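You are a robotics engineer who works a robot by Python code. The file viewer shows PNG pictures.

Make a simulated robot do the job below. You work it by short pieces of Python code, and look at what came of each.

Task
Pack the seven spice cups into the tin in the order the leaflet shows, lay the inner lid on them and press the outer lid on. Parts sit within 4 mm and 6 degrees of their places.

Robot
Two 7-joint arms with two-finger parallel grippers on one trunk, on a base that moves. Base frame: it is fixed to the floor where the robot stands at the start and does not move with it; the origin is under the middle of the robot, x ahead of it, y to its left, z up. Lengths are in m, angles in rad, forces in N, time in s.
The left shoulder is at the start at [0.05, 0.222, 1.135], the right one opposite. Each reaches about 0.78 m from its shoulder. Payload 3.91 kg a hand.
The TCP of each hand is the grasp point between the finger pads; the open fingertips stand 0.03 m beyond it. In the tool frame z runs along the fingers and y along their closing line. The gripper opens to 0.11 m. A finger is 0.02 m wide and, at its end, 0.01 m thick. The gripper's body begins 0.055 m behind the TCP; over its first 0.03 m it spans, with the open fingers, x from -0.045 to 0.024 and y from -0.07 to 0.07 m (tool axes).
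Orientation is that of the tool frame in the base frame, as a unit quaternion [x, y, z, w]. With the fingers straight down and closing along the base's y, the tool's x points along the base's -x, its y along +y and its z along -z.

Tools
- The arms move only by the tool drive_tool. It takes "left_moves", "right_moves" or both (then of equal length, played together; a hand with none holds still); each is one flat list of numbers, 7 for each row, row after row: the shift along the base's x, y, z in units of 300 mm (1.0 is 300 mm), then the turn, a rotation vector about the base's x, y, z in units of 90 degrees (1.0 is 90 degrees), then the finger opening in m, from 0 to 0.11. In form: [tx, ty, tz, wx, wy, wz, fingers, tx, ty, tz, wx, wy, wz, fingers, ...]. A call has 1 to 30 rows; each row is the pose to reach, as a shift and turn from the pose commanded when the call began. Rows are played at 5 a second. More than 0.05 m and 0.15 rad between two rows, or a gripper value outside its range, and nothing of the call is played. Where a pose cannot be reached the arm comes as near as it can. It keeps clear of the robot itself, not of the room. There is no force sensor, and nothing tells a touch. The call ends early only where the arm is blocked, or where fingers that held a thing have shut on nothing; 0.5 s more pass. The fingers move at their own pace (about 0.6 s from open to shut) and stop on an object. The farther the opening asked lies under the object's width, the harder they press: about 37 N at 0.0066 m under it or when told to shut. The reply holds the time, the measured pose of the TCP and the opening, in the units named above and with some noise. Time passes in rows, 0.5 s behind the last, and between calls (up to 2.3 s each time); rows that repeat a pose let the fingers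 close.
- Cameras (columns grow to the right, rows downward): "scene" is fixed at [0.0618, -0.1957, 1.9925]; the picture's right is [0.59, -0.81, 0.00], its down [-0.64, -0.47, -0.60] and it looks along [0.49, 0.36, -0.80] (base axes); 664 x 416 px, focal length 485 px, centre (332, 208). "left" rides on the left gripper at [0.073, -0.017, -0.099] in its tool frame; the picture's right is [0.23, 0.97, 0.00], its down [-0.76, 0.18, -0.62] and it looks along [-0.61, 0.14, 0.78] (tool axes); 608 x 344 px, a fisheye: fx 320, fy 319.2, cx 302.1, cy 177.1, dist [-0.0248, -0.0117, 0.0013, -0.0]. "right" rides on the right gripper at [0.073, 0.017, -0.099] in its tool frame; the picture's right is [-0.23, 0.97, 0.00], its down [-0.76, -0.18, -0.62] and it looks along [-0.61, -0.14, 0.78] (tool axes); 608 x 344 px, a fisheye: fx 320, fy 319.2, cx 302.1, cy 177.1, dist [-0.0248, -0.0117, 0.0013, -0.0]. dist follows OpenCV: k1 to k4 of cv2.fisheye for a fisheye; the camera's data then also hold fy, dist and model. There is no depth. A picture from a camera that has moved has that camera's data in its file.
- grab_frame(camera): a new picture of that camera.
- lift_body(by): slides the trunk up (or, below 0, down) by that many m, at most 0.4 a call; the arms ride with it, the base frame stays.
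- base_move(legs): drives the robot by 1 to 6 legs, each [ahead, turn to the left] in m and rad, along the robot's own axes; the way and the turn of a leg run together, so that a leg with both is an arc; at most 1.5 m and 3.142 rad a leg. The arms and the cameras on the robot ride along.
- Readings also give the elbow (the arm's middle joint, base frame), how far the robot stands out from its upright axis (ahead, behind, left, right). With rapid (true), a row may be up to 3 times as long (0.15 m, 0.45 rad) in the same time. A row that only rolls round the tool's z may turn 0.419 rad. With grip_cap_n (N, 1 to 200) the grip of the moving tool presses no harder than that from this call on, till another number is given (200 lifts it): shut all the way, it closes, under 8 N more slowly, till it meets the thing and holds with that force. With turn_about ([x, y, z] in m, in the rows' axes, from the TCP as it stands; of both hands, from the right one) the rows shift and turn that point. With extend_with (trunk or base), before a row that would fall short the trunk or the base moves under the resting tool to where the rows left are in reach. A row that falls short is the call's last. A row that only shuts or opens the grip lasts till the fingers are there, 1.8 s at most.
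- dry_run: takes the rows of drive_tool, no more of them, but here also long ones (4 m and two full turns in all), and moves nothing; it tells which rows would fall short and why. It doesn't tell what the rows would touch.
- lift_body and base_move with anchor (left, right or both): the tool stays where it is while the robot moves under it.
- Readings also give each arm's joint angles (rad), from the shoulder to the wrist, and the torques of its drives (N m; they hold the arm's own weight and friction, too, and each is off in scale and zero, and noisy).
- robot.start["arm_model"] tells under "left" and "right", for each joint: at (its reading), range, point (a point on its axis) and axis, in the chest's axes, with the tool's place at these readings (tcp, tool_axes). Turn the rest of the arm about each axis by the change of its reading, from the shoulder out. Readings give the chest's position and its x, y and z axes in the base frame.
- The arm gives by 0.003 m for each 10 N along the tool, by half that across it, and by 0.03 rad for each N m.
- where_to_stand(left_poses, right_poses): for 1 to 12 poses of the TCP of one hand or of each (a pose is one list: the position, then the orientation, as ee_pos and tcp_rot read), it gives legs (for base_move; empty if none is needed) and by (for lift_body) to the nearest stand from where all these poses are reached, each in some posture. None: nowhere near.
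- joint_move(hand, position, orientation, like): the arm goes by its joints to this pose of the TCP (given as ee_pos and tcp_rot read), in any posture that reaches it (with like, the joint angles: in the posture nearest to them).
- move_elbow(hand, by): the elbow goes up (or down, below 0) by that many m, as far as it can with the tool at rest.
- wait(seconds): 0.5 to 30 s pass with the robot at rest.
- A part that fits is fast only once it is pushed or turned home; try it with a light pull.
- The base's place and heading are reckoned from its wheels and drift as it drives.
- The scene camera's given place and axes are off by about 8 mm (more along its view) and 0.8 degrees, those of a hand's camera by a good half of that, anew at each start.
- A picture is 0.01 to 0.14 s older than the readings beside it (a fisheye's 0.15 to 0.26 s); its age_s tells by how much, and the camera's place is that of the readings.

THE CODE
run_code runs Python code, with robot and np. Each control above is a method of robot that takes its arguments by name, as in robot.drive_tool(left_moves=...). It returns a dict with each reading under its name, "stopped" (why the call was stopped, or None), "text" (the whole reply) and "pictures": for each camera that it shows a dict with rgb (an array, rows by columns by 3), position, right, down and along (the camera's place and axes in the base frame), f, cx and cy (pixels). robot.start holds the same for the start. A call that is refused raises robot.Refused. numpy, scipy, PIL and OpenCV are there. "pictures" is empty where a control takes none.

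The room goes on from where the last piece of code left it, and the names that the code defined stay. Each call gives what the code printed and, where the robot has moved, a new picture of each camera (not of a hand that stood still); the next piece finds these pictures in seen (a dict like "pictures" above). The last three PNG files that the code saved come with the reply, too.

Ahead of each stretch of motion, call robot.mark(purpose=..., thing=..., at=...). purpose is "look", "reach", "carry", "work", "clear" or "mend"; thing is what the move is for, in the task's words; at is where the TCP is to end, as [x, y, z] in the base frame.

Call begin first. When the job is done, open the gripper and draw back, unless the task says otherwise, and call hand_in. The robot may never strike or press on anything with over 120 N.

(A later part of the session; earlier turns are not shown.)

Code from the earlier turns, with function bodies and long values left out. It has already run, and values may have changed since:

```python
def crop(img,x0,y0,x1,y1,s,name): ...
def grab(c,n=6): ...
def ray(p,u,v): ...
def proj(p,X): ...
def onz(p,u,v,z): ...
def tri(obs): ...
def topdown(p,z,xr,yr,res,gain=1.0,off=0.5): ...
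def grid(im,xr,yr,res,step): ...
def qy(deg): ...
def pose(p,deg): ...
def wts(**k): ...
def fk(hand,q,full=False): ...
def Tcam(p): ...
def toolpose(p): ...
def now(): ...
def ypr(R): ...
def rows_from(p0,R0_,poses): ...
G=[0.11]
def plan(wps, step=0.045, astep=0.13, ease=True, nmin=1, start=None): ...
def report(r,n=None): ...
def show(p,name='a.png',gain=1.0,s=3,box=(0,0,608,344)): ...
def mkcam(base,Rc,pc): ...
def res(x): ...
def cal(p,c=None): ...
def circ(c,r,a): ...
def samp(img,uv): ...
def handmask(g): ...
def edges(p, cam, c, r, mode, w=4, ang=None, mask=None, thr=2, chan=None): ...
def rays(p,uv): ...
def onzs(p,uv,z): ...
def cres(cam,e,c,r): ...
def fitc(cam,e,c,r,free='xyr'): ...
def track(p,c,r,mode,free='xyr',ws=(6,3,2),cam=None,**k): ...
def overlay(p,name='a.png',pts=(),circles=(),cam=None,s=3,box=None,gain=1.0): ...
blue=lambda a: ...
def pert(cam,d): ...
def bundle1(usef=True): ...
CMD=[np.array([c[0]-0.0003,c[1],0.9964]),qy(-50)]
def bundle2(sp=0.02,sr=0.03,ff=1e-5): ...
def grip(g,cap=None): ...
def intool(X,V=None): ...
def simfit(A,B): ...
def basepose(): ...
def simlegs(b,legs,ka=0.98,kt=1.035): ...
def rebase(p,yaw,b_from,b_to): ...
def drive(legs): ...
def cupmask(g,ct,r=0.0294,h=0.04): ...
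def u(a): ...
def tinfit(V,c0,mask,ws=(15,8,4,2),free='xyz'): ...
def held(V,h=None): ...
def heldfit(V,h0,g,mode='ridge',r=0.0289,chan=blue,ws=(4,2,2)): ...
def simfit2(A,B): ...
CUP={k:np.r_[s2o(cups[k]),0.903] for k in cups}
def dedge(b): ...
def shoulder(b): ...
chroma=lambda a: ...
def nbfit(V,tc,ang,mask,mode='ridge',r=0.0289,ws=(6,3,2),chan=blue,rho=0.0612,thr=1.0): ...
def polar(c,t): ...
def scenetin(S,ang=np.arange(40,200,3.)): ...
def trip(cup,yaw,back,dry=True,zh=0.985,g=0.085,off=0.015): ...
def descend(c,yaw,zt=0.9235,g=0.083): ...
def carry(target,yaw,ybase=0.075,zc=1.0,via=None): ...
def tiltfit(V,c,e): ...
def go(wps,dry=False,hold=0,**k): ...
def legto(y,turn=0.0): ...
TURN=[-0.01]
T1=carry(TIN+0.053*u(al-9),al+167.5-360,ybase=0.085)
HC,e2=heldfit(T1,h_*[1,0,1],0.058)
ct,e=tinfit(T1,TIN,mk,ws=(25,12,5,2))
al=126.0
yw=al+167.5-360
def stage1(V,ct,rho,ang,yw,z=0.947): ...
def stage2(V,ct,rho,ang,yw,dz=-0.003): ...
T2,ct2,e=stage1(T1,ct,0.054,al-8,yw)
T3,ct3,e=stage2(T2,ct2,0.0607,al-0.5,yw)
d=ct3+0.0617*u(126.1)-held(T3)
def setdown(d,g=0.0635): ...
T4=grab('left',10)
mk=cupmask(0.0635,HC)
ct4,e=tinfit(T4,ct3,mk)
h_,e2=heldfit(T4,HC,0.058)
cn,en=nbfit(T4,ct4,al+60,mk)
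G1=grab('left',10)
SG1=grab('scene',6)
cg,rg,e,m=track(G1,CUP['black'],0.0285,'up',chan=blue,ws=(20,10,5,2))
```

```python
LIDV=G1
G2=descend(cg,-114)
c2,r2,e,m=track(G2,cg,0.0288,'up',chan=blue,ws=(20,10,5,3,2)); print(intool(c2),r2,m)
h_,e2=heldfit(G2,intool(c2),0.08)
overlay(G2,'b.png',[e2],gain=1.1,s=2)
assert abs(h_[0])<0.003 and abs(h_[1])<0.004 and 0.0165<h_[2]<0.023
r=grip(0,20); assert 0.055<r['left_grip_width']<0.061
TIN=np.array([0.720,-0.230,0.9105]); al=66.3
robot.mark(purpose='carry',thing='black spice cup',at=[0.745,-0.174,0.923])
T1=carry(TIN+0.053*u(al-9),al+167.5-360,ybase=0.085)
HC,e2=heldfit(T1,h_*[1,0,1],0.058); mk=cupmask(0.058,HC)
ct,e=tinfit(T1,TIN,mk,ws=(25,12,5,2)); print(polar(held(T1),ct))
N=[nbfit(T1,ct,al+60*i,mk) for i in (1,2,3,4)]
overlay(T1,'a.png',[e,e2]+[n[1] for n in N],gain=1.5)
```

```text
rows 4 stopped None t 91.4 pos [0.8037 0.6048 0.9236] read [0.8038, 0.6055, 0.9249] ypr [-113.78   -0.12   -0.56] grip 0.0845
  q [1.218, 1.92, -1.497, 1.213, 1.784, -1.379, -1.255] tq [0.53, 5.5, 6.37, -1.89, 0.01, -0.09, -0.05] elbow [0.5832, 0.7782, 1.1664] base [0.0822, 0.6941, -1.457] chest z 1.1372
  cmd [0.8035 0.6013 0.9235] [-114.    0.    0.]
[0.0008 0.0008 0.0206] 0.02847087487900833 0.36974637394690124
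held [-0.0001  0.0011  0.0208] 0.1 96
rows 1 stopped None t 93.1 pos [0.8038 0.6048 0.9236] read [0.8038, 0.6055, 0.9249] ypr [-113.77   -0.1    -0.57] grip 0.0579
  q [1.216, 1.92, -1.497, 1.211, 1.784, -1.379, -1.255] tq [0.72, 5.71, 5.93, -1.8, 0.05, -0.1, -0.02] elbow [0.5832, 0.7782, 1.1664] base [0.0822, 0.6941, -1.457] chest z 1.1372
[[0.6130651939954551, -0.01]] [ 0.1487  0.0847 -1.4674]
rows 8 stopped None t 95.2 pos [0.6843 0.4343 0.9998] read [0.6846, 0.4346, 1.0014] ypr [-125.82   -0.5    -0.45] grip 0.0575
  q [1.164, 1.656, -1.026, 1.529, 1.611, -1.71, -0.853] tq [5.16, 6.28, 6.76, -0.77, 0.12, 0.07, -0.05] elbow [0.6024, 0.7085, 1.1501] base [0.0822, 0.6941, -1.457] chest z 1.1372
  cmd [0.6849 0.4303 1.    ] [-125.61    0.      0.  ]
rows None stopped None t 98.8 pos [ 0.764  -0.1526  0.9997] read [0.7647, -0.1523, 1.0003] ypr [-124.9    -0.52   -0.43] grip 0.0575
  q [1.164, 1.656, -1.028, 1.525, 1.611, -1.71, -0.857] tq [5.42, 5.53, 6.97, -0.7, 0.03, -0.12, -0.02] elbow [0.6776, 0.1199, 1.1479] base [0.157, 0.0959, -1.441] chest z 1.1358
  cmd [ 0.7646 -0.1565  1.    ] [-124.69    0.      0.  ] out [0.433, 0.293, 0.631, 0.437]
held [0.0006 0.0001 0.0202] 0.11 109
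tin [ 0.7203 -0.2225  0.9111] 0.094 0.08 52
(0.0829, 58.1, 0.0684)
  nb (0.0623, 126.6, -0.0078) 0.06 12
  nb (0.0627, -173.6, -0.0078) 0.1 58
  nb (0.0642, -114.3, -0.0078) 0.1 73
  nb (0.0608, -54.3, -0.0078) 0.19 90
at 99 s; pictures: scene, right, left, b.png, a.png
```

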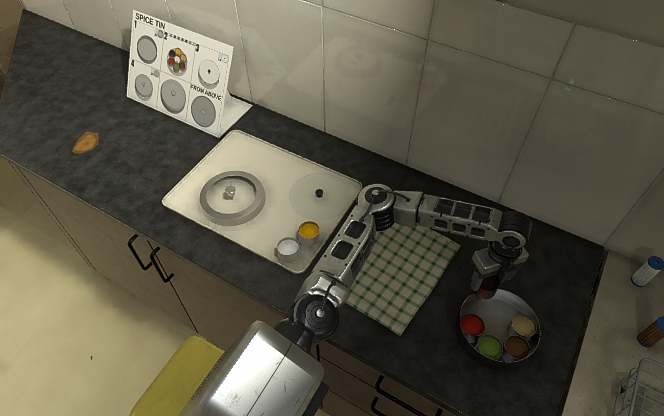

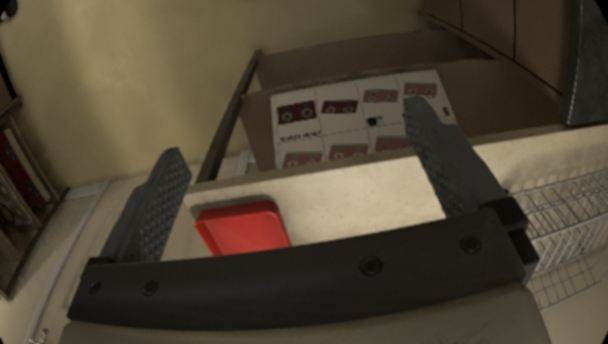

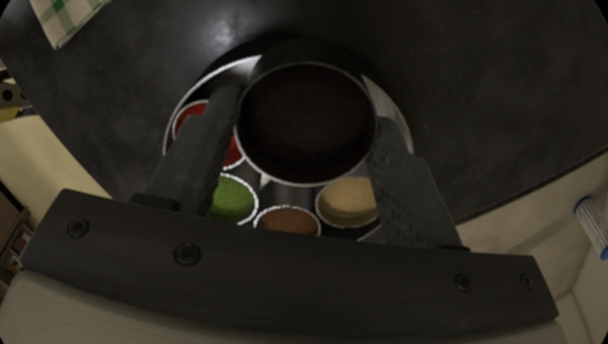

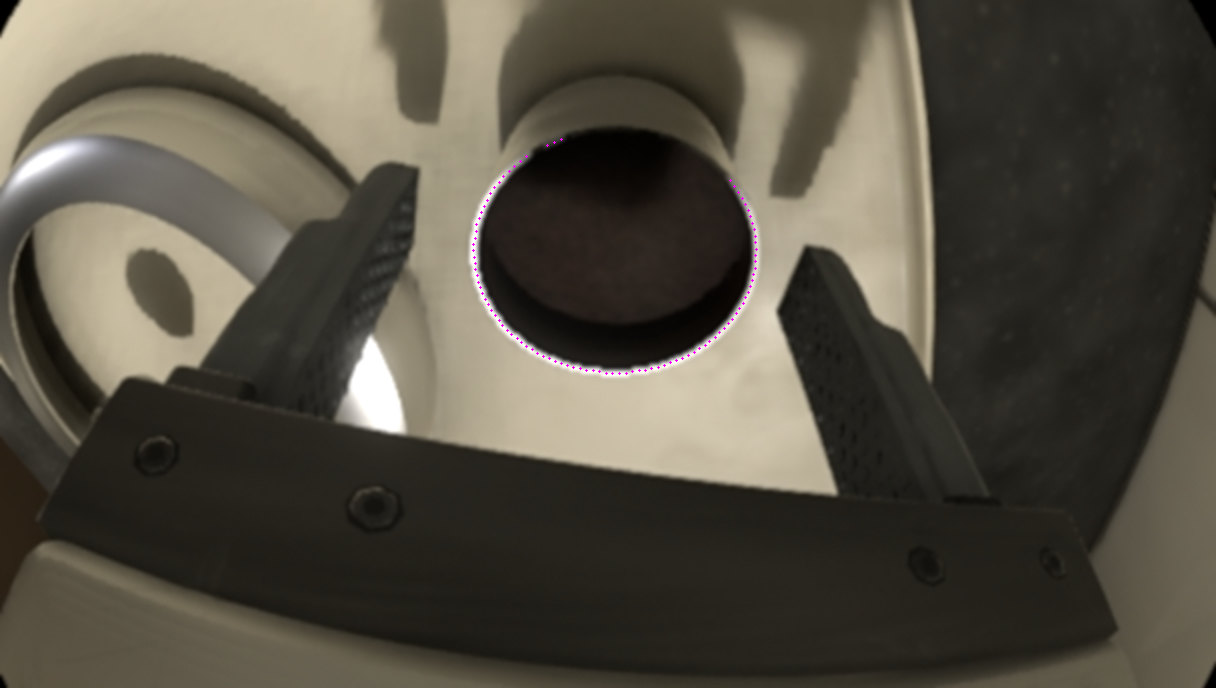

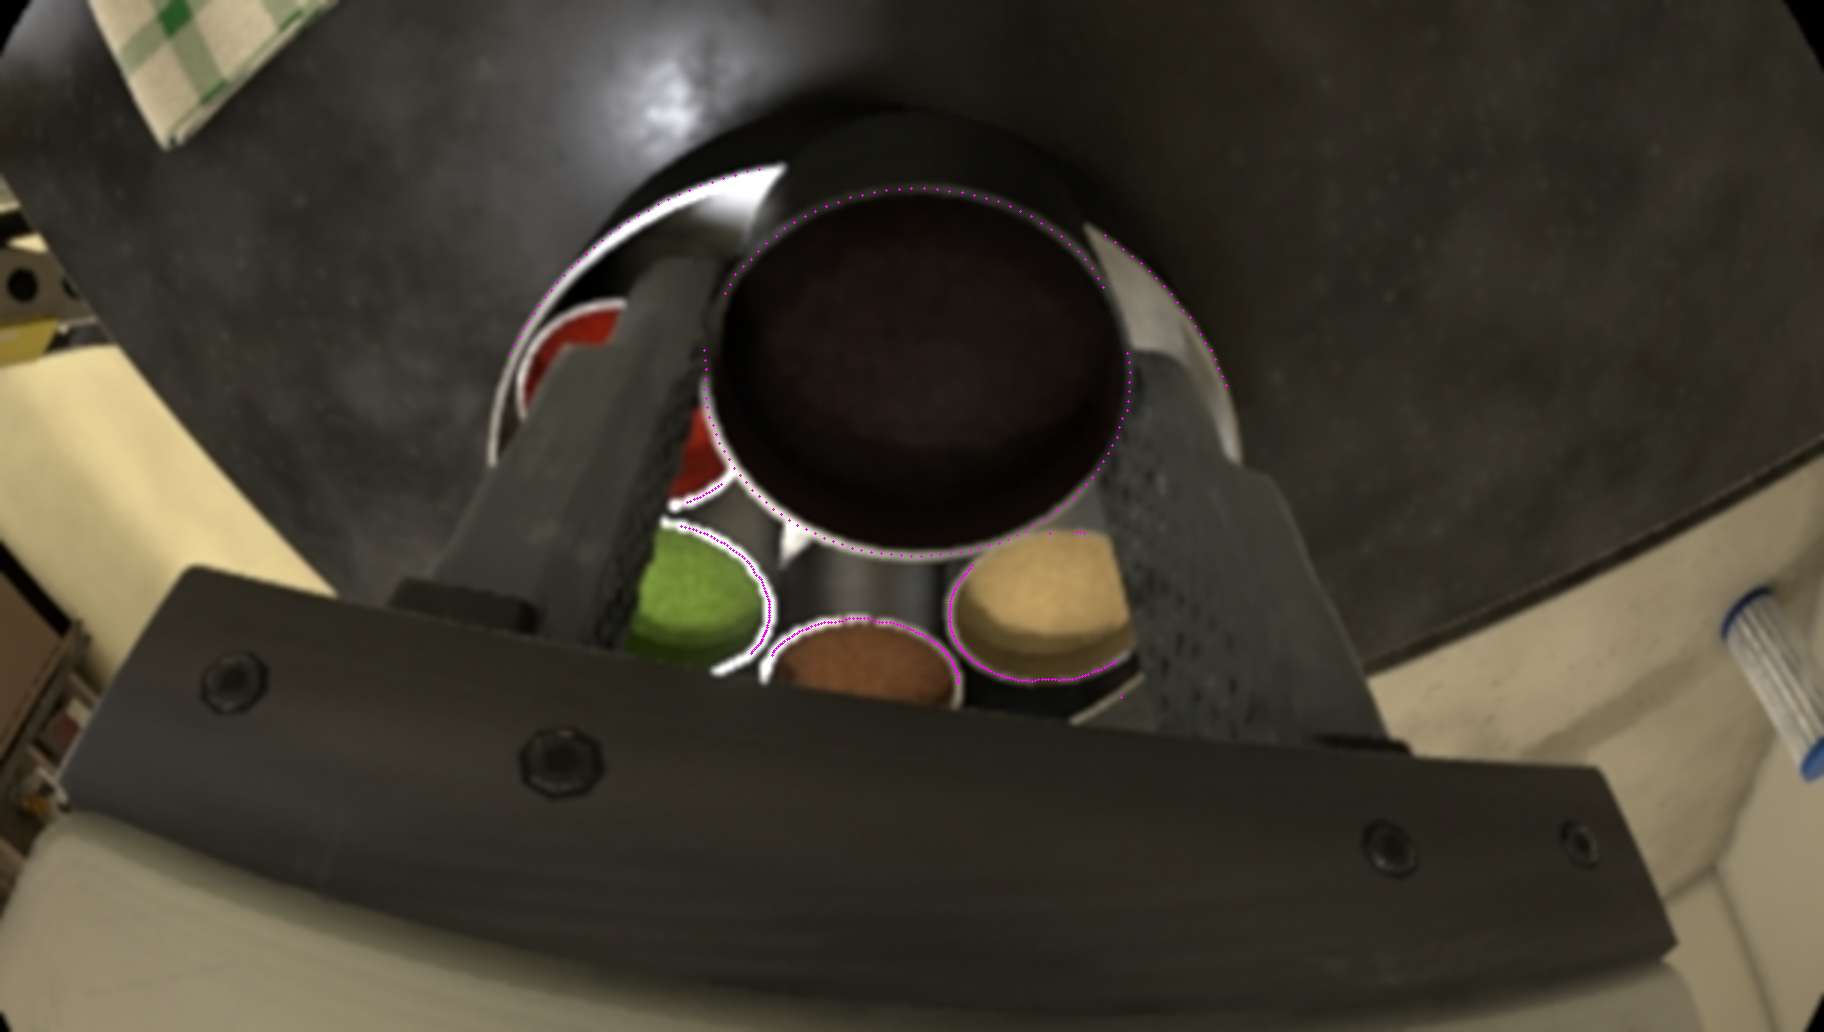

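```python
al=66.2; yw=al+167.5-360
T2,ct2,e=stage1(T1,ct,0.054,al-8,yw); cn,en=nbfit(T2,ct2,al+60,mk); nbfit(T2,ct2,al-120,mk)
assert len(e)>60 and abs((polar(cn,ct2)[1]-60-al+180)%360-180)<1.5
T3,ct3,e=stage2(T2,ct2,0.0607,al-0.3,yw); cn,en=nbfit(T3,ct3,al+60,mk); cn2,en2=nbfit(T3,ct3,al-120,mk); h_,e2=heldfit(T3,HC,0.058)
overlay(T3,'a.png',[e,en,e2,en2],gain=1.8)
```

```text
rows 5 stopped None t 100.1 pos [ 0.7479 -0.1786  0.947 ] read [0.7489, -0.1776, 0.9471] ypr [-126.7    -0.47   -0.47] grip 0.0575
  q [1.08, 1.597, -1.091, 1.541, 1.595, -1.56, -0.822] tq [6.18, 6.51, 7.38, -0.38, 0.04, -0.12, 0.0] elbow [0.6783, 0.102, 1.1444] base [0.157, 0.0956, -1.441] chest z 1.1358
  cmd [ 0.7493 -0.181   0.947 ] [-126.3    0.     0. ]
tin [ 0.7193 -0.224   0.9106] 0.094 0.11 109
HELD (0.0541, 57.9, 0.0162)
  nb (0.0624, 126.9, -0.0078) 0.1 76
  nb (0.0612, -54.9, -0.0078) 0.01 36
[-0.0039  0.0096 -0.0192]
rows 4 stopped None t 101.1 pos [ 0.7447 -0.1679  0.9275] read [0.7439, -0.1674, 0.9292] ypr [-126.7    -0.54   -0.43] grip 0.0575
  q [1.038, 1.637, -1.133, 1.588, 1.616, -1.478, -0.813] tq [5.38, 7.06, 6.72, -1.0, 0.02, 0.08, -0.09] elbow [0.6777, 0.1139, 1.1444] base [0.157, 0.0956, -1.441] chest z 1.1358
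  cmd [ 0.7454 -0.1714  0.9278] [-126.3    0.     0. ]
tin [ 0.7204 -0.2237  0.9079] 0.094 0.1 82
HELD (0.0612, 66.5, -0.0006)
  nb (0.0625, 127.0, -0.0078) 0.12 36
  nb (0.0617, -55.2, -0.0078) 0.0 4
held [0.0006 0.0001 0.0202] 0.12 105
at 101 s; pictures: scene, left, a.png
```

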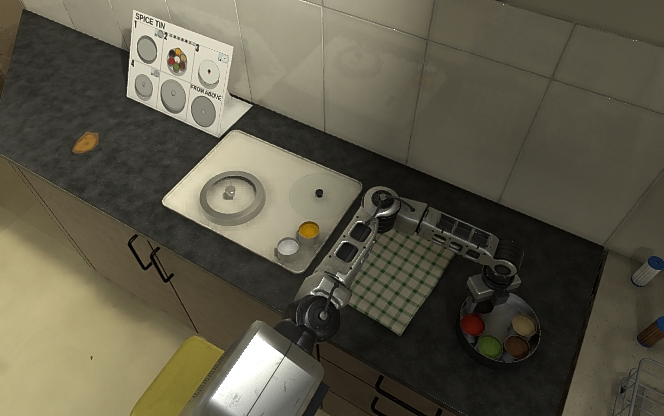

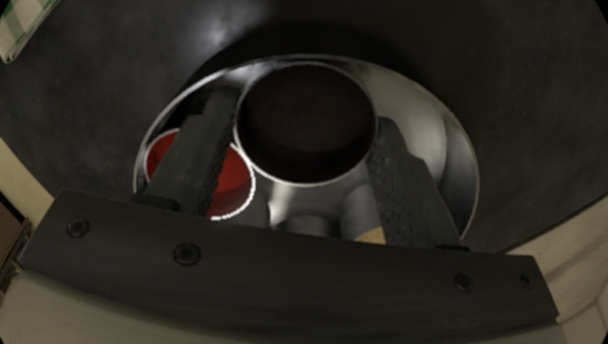

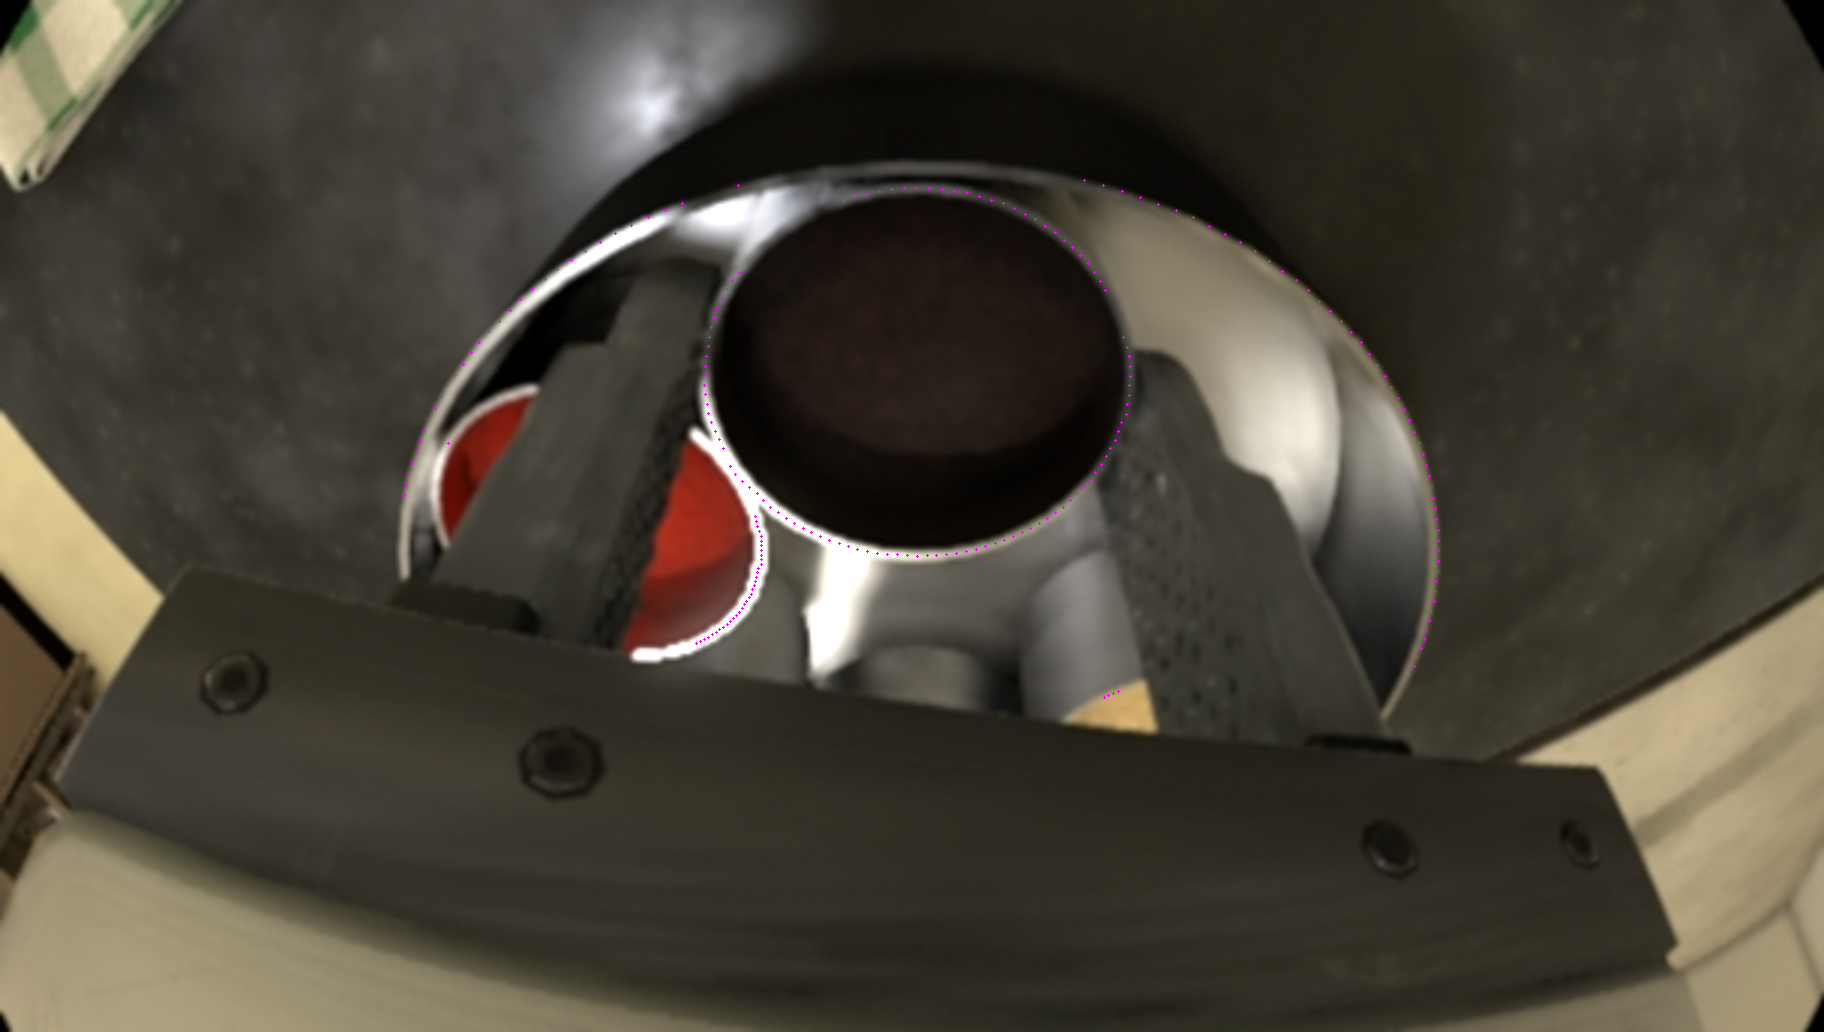

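```python
d=ct3+0.0616*u(66.4)-held(T3); d[2]=-0.0055; print(d)
setdown(d)
T4=grab('left',10); mk=cupmask(0.0635,HC); ct4,e=tinfit(T4,ct3,mk); h_,e2=heldfit(T4,HC,0.058); print(polar(held(T4,h_),ct4)); cn,en=nbfit(T4,ct4,al+60,mk)
overlay(T4,'a.png',[e,en,e2],gain=1.8,s=2)
CUP['yellow']=np.array([0.667,0.308,0.903])
for yaw in (-150,-174):
  for back in (0.3,0.35,0.4,0.45): trip(CUP['yellow'],yaw,back)
```

```text
[ 0.0002  0.0003 -0.0055]
rows 3 stopped None t 102.9 pos [ 0.7438 -0.1679  0.9227] read [0.7438, -0.1665, 0.9215] ypr [-126.71   -0.47   -0.6 ] grip 0.0636
  q [1.028, 1.635, -1.143, 1.585, 1.616, -1.457, -0.815] tq [5.16, 7.77, 6.52, -0.34, 0.11, 0.06, -0.01] elbow [0.6777, 0.1139, 1.1444] base [0.157, 0.0956, -1.441] chest z 1.1358
tin [ 0.7188 -0.2231  0.911 ] 0.094 0.11 79
held [ 0.     -0.0001  0.0198] 0.11 116
(0.0605, 66.0, -0.0081)
  nb (0.0625, 127.3, -0.0078) 0.1 40
0.3: 11 every row is in reach
0.35: 9 every row is in reach
0.4: 7 every row is in reach
0.45: 7 every row is in reach
0.3: 10 every row is in reach
0.35: 10 every row is in reach
0.4: 10 every row is in reach
0.45: 10 every row is in reach
at 103 s; pictures: scene, left, a.png
```

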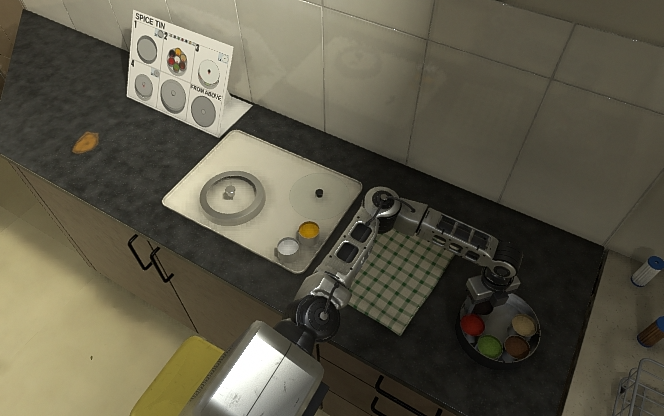

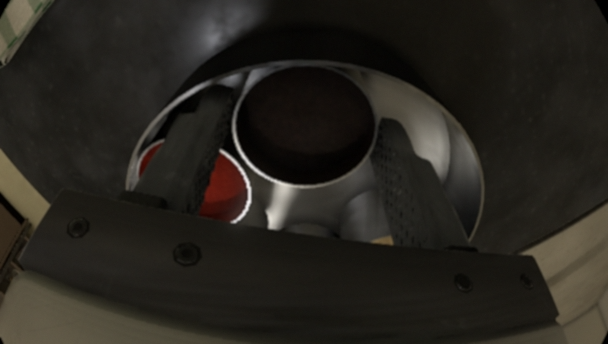

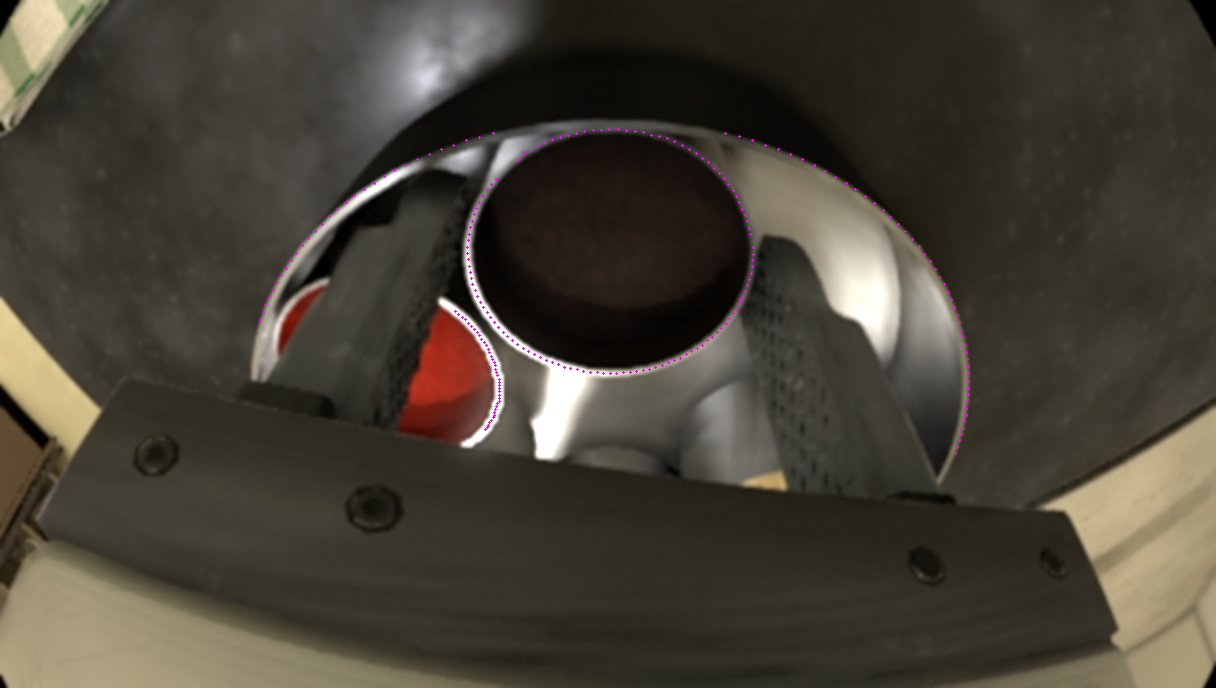

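```python
robot.mark(purpose='reach',thing='yellow spice cup',at=[0.667,0.308,0.928])
trip(CUP['yellow'],-165,0.40,dry=False,off=0.01)
G1=grab('left',10); SG1=grab('scene',6); print(scenetin(SG1)); crop(SG1['rgb']*1.5,440,265,570,385,6,'b.png')
cg,rg,e,m=track(G1,CUP['yellow'],0.0285,'up',chan=blue,ws=(20,10,5,2)); print(cg,rg,m)
overlay(G1,'a.png',[e])
```

```text
rows 8 stopped None t 105.0 pos [ 0.7255 -0.0817  0.9863] read [0.7256, -0.0823, 0.9848] ypr [-165.15   -0.46   -0.36] grip 0.0851
  q [1.129, 1.96, -1.154, 1.857, 1.735, -1.534, -1.511] tq [1.84, 5.51, 6.85, -1.72, 0.06, -0.12, 0.03] elbow [0.6503, 0.1955, 1.1852] base [0.157, 0.0955, -1.441] chest z 1.1363
  cmd [ 0.7284 -0.086   0.985 ] [-165.    0.    0.]
rows None stopped None t 107.3 pos [0.6765 0.3158 0.9859] read [0.6768, 0.3177, 0.9853] ypr [-164.57   -0.35   -0.25] grip 0.0851
  q [1.129, 1.96, -1.154, 1.857, 1.735, -1.534, -1.51] tq [2.11, 5.59, 6.74, -1.24, 0.03, 0.04, -0.03] elbow [0.5988, 0.5904, 1.1879] base [0.1021, 0.4911, -1.431] chest z 1.1366
  cmd [0.6795 0.3115 0.985 ] [-164.42    0.      0.  ] out [0.431, 0.293, 0.642, 0.437]
(array([ 0.6836, -0.2328,  0.905 ]), np.float64(0.1), 54)
[0.6687 0.3244 0.903 ] 0.028043314826566825 0.09974370687664097
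at 107 s; pictures: scene, right, left, b.png, a.png
```

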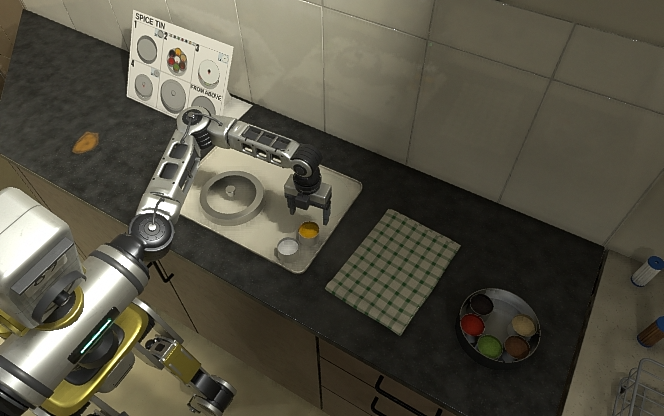

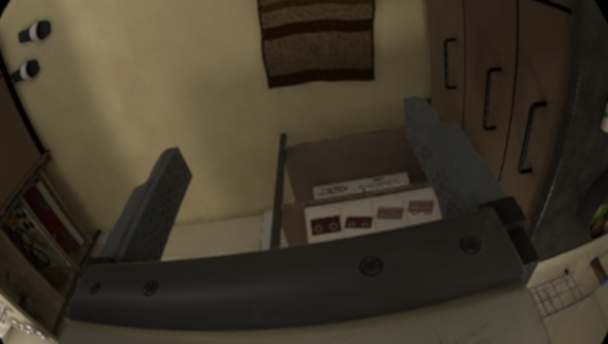

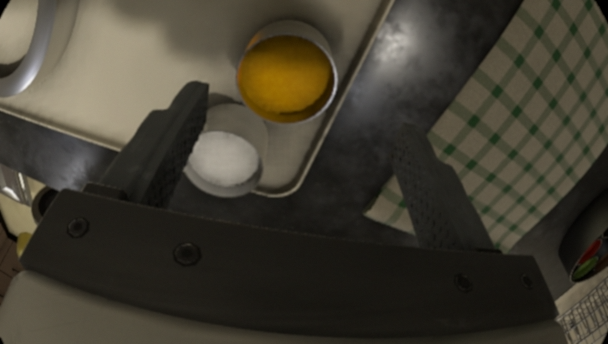

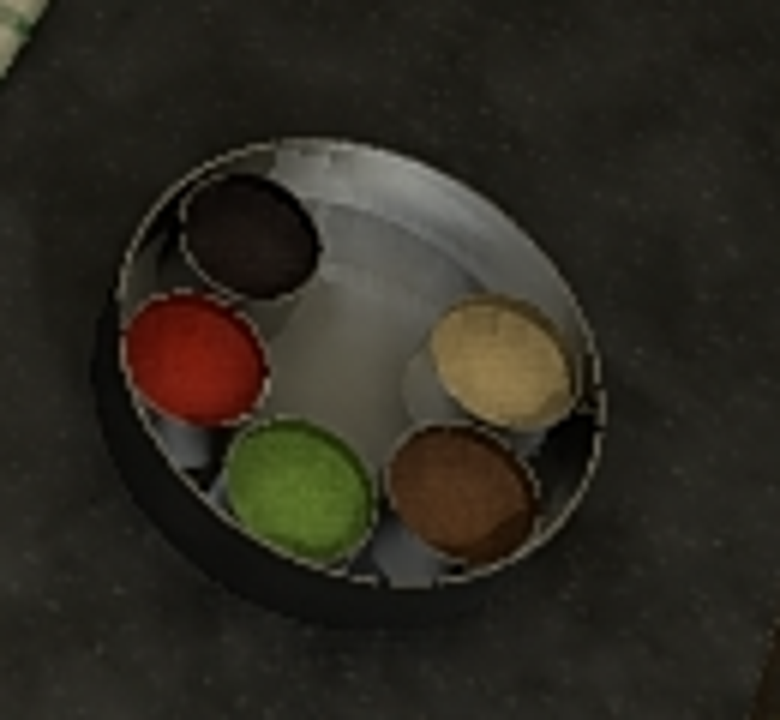

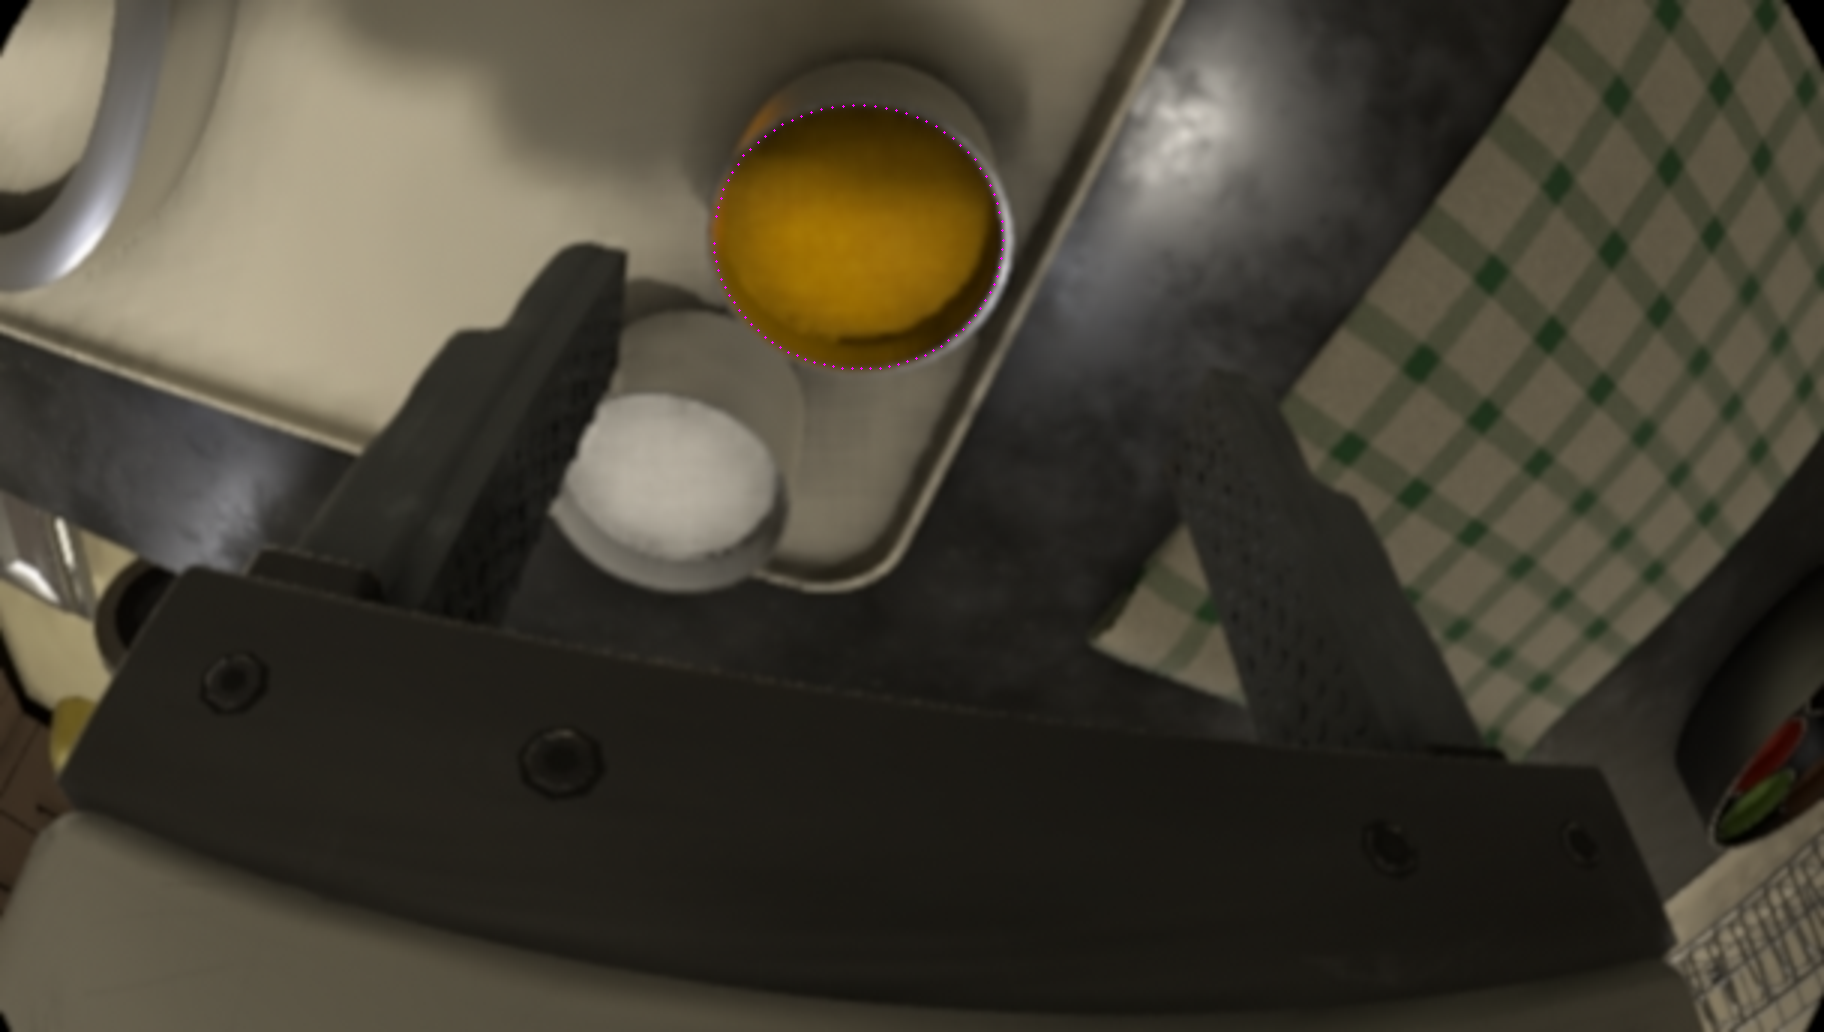

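```python
def descend(c,yaw,zt=0.9235,g=0.083,hold=1):
    p,R=now(); t=c+(CMD[0]-p)*[0.9,0.9,0]; c0=CMD[0]
    mid=t+(c0-t)*0.15; mid[2]=zt+0.03
    go([(mid,yaw,G[0]),([t[0],t[1],zt],yaw,g)],step=0.03,hold=hold)
    return grab('left',10)
G2=descend(cg,-170,zt=0.928)
c2,r2,e,m=track(G2,cg,0.0282,'up',chan=blue,ws=(20,10,5,3,2),free='xyz'); print(intool(c2),r2,m)
h_,e2=heldfit(G2,intool(c2),0.08)
overlay(G2,'a.png',[e,e2],gain=1.3)
```

```text
rows 3 stopped None t 108.2 pos [0.6692 0.3243 0.9283] read [0.6688, 0.3244, 0.9274] ypr [-170.13   -0.49   -0.34] grip 0.082
  q [1.087, 1.974, -1.323, 1.911, 1.688, -1.328, -1.592] tq [2.45, 6.9, 6.8, -0.93, 0.04, -0.11, 0.04] elbow [0.5994, 0.593, 1.1893] base [0.1021, 0.4907, -1.431] chest z 1.1362
  cmd [0.6714 0.3205 0.928 ] [-170.    0.    0.]
[0.0014 0.0075 0.0235] 0.0282 0.2792692819229827
held [0.0013 0.0073 0.023 ] 0.4 79
at 108 s; pictures: scene, left, a.png
```

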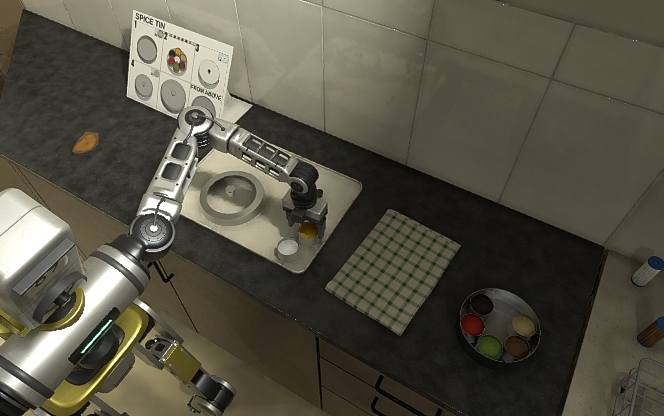

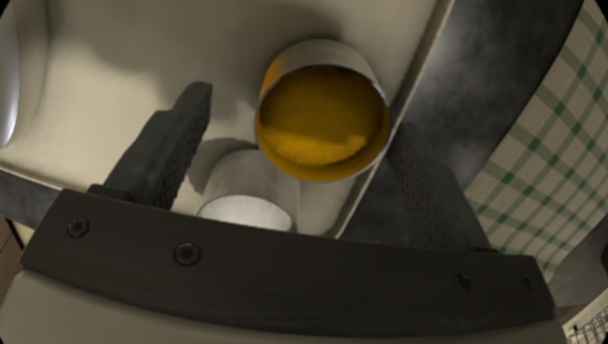

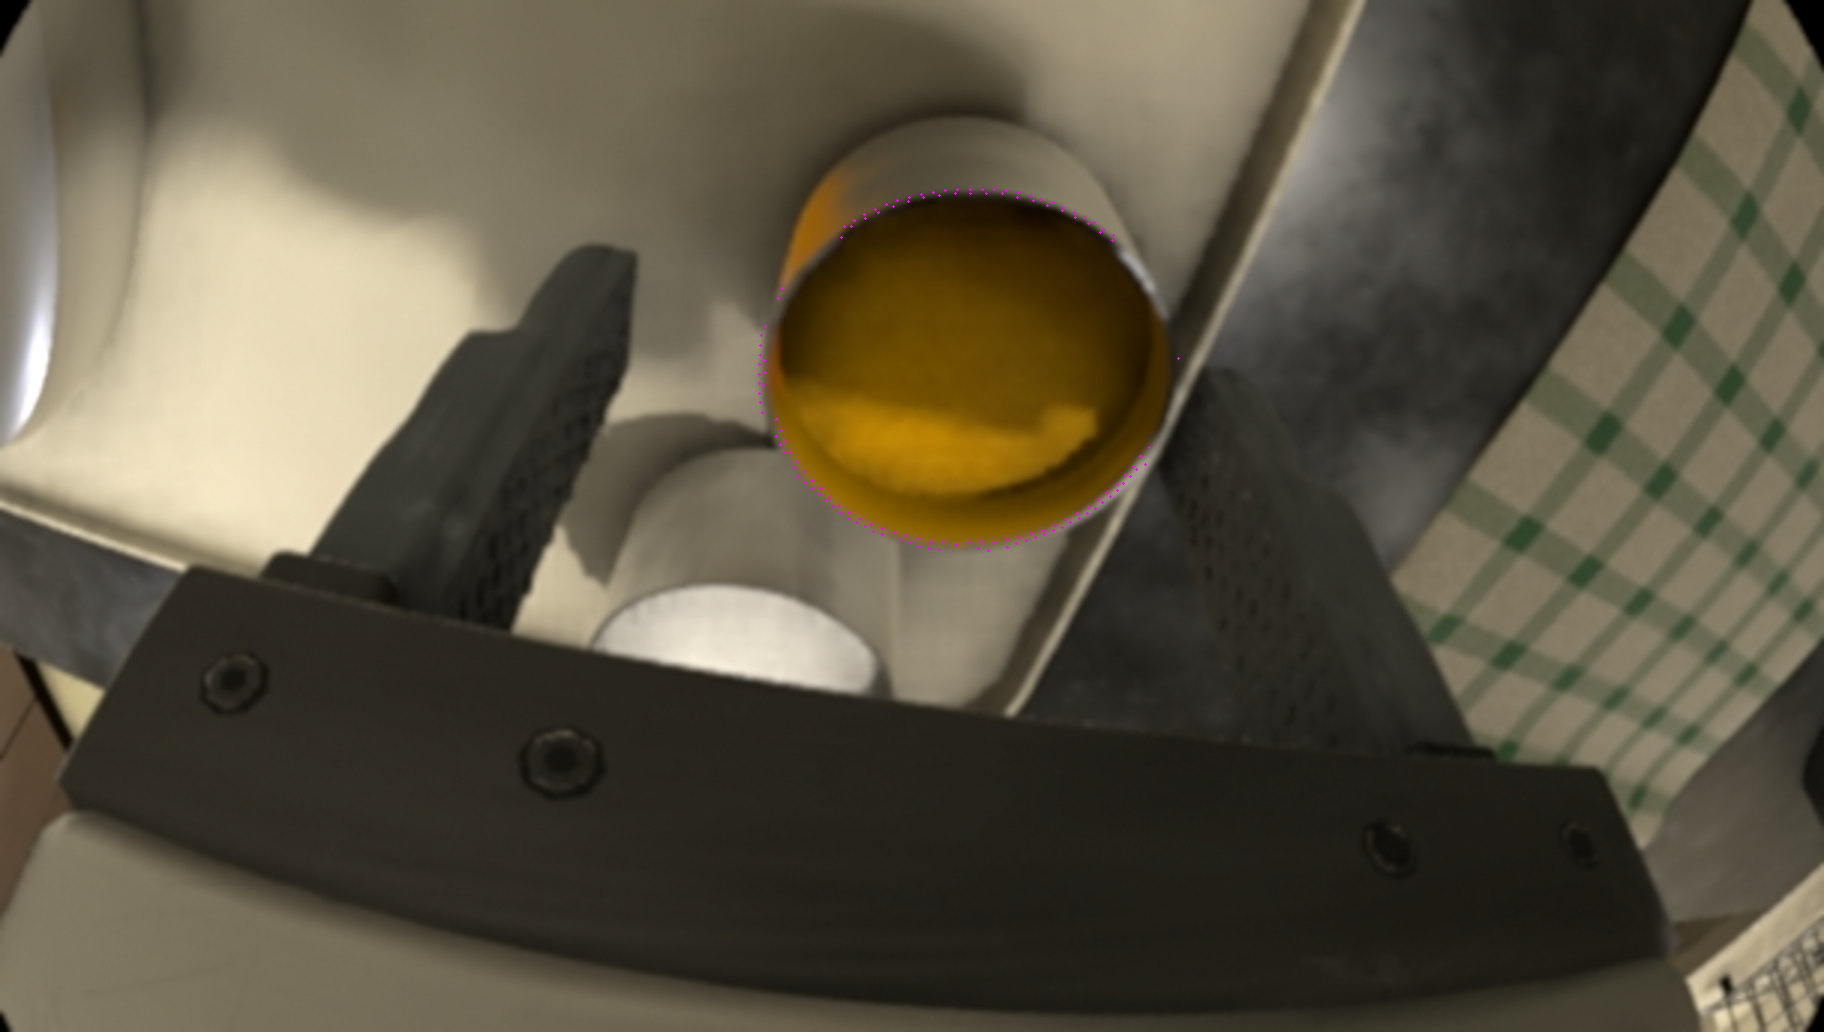

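```python
def shiftgrip(dt,cap=20):
    p,R=now(); d=R.apply(dt); d[2]=-dt[2]
    rows=list(d/0.3)+[0,0,0,G[0]]+list(d/0.3)+[0,0,0,0]
    r=robot.drive_tool(left_moves=[float(a) for a in rows],grip_cap_n=cap); G[0]=0; CMD[0]=CMD[0]+d; report(r,2); return r
r=shiftgrip([0.0005,0.007,0])
G3=grab('left',10)
c2,r2,e,m=track(G3,held(G3,[0,0,0.024]),0.0282,'up',chan=blue,ws=(6,3,2),free='xyz'); print(intool(c2),r2,m)
h_,e2=heldfit(G3,intool(c2),0.058)
overlay(G3,'a.png',[e],gain=1.5)
```

```text
rows 2 stopped None t 109.7 pos [0.6703 0.3168 0.9286] read [0.6699, 0.3175, 0.9281] ypr [-170.02   -0.46   -0.27] grip 0.0586
  q [1.086, 1.951, -1.309, 1.894, 1.684, -1.339, -1.583] tq [2.23, 5.89, 6.43, -1.21, 0.0, -0.06, -0.03] elbow [0.5988, 0.5887, 1.1863] base [0.1021, 0.4908, -1.431] chest z 1.1362
[0.0011 0.0002 0.0228] 0.0282 0.298564161052007
held [ 0.0015 -0.0003  0.0211] 0.31 87
at 110 s; pictures: scene, left, a.png
```

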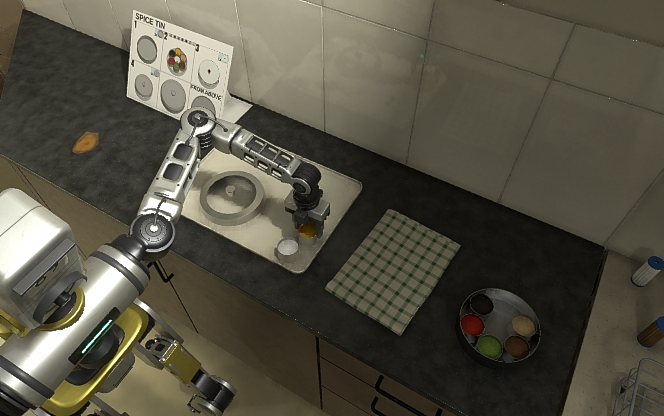

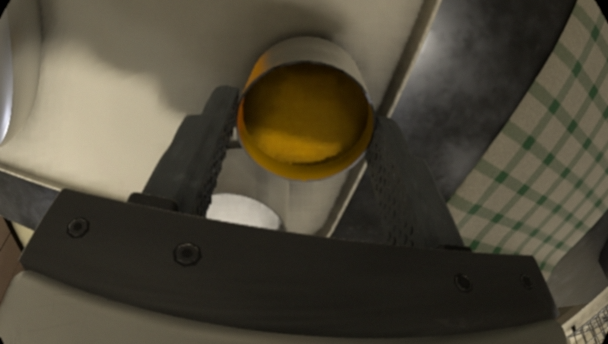

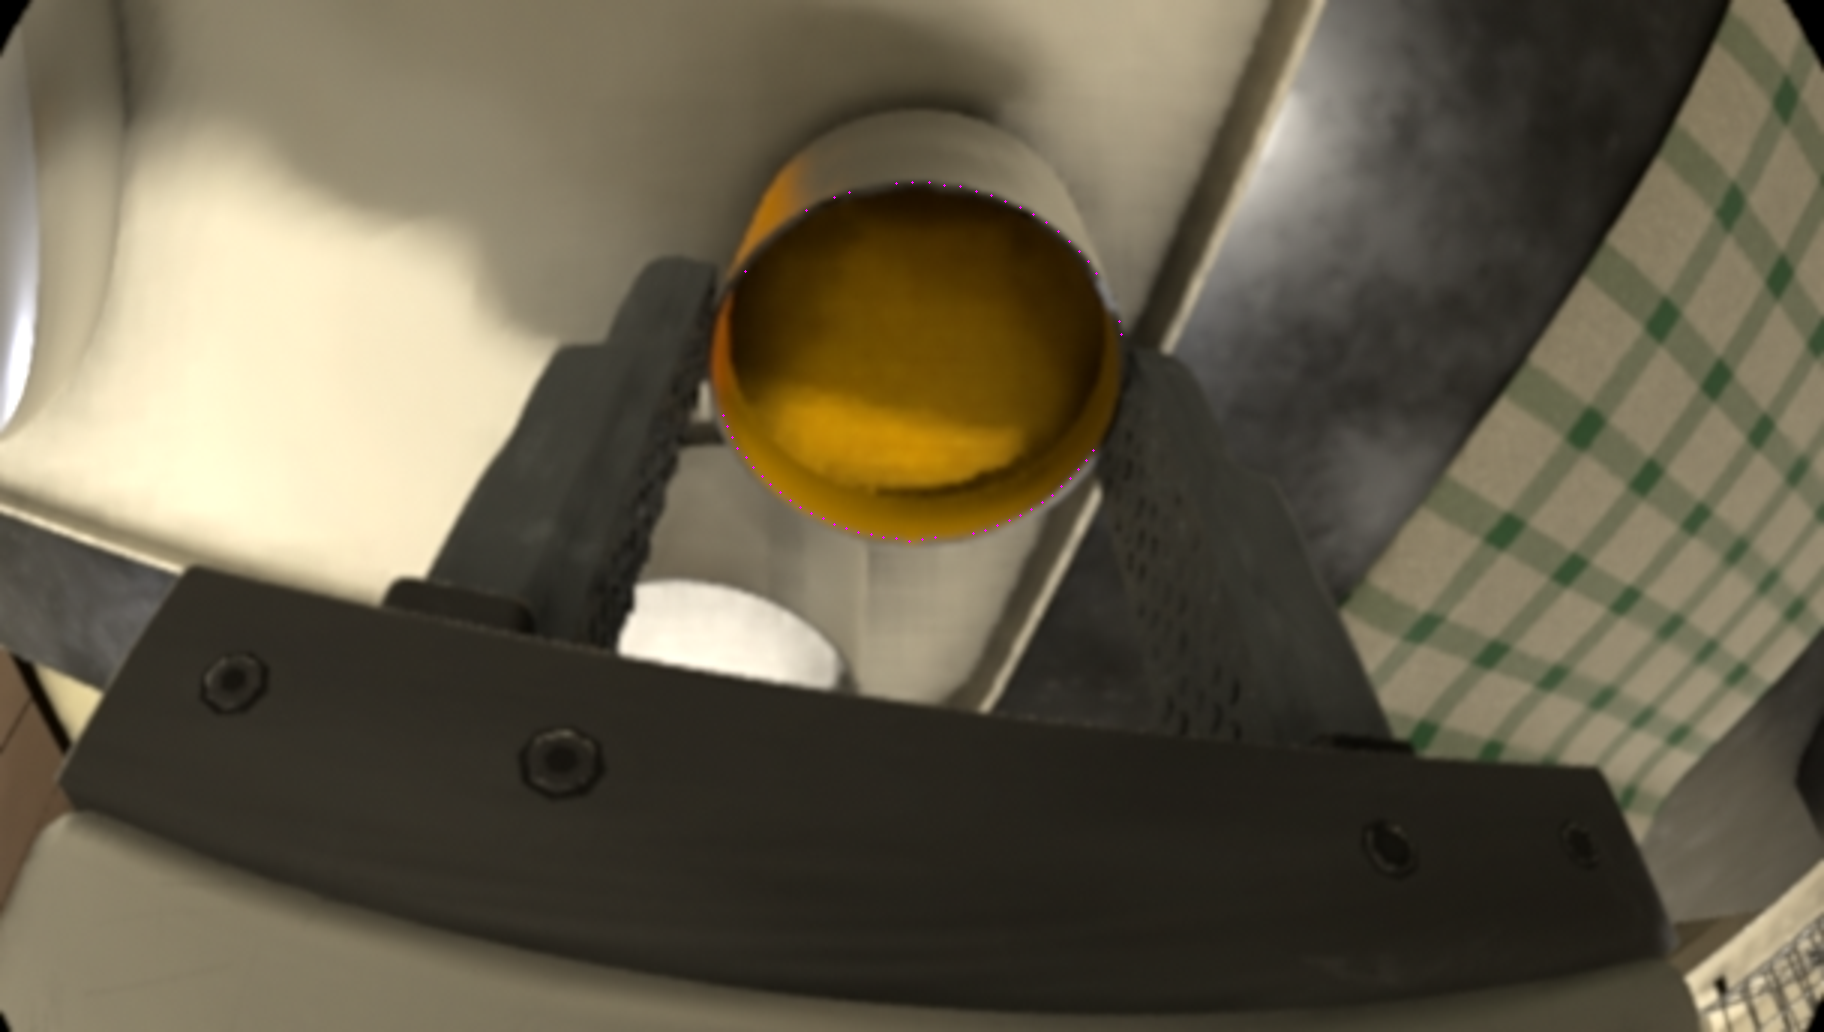

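```python
TURN[0]=-0.04
TIN=np.array([0.722,-0.220,0.9105]); al=6.0
robot.mark(purpose='carry',thing='yellow spice cup',at=[0.783,-0.214,0.934])
T1=carry(TIN+0.05*u(al),-174,ybase=0.095,zc=1.003)
HC,e2=heldfit(T1,[0,0,0.024],0.058); mk=cupmask(0.058,HC)
ct,e=tinfit(T1,TIN,mk,ws=(25,12,5,2)); print(polar(held(T1),ct))
N=[nbfit(T1,ct,al+60*i,mk) for i in (1,2,3,4,5)]
overlay(T1,'a.png',[e,e2]+[n[1] for n in N],gain=1.5)
```

```text
[[0.39969930781946283, -0.04]] [ 0.1496  0.094  -1.4724]
rows 6 stopped None t 111.4 pos [0.7325 0.2126 1.0049] read [0.7326, 0.212, 1.0039] ypr [-171.67   -0.26   -0.33] grip 0.0586
  q [1.122, 1.497, -0.887, 1.347, 1.489, -1.799, -1.73] tq [6.75, 7.01, 6.29, 0.39, 0.06, 0.07, 0.03] elbow [0.6298, 0.4727, 1.1279] base [0.1021, 0.4908, -1.431] chest z 1.1362
  cmd [0.7365 0.2081 1.003 ] [-171.63    0.      0.  ]
rows None stopped None t 113.7 pos [ 0.7725 -0.2165  1.0019] read [0.7725, -0.2161, 1.0021] ypr [-173.59   -0.19   -0.42] grip 0.0586
  q [1.122, 1.497, -0.888, 1.346, 1.489, -1.798, -1.733] tq [7.07, 6.91, 6.76, -0.16, -0.01, -0.14, -0.02] elbow [0.6742, 0.0493, 1.132] base [0.1516, 0.0885, -1.469] chest z 1.1363
  cmd [ 0.7763 -0.2211  1.003 ] [-173.55    0.      0.  ] out [0.435, 0.293, 0.686, 0.437]
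held [-0.0001  0.0001  0.0241] 0.09 98
tin [ 0.7258 -0.2335  0.9115] 0.094 0.1 118
(0.0495, 20.2, 0.0663)
  nb (0.0609, 66.4, -0.0078) 0.1 66
  nb (0.0626, 126.2, -0.0078) 0.1 37
  nb (0.0618, -174.0, -0.0078) 0.2 128
  nb (0.0631, -113.8, -0.0078) 0.1 52
  nb (0.0602, -54.4, -0.0078) 0.1 84
at 114 s; pictures: scene, right, left, a.png
```

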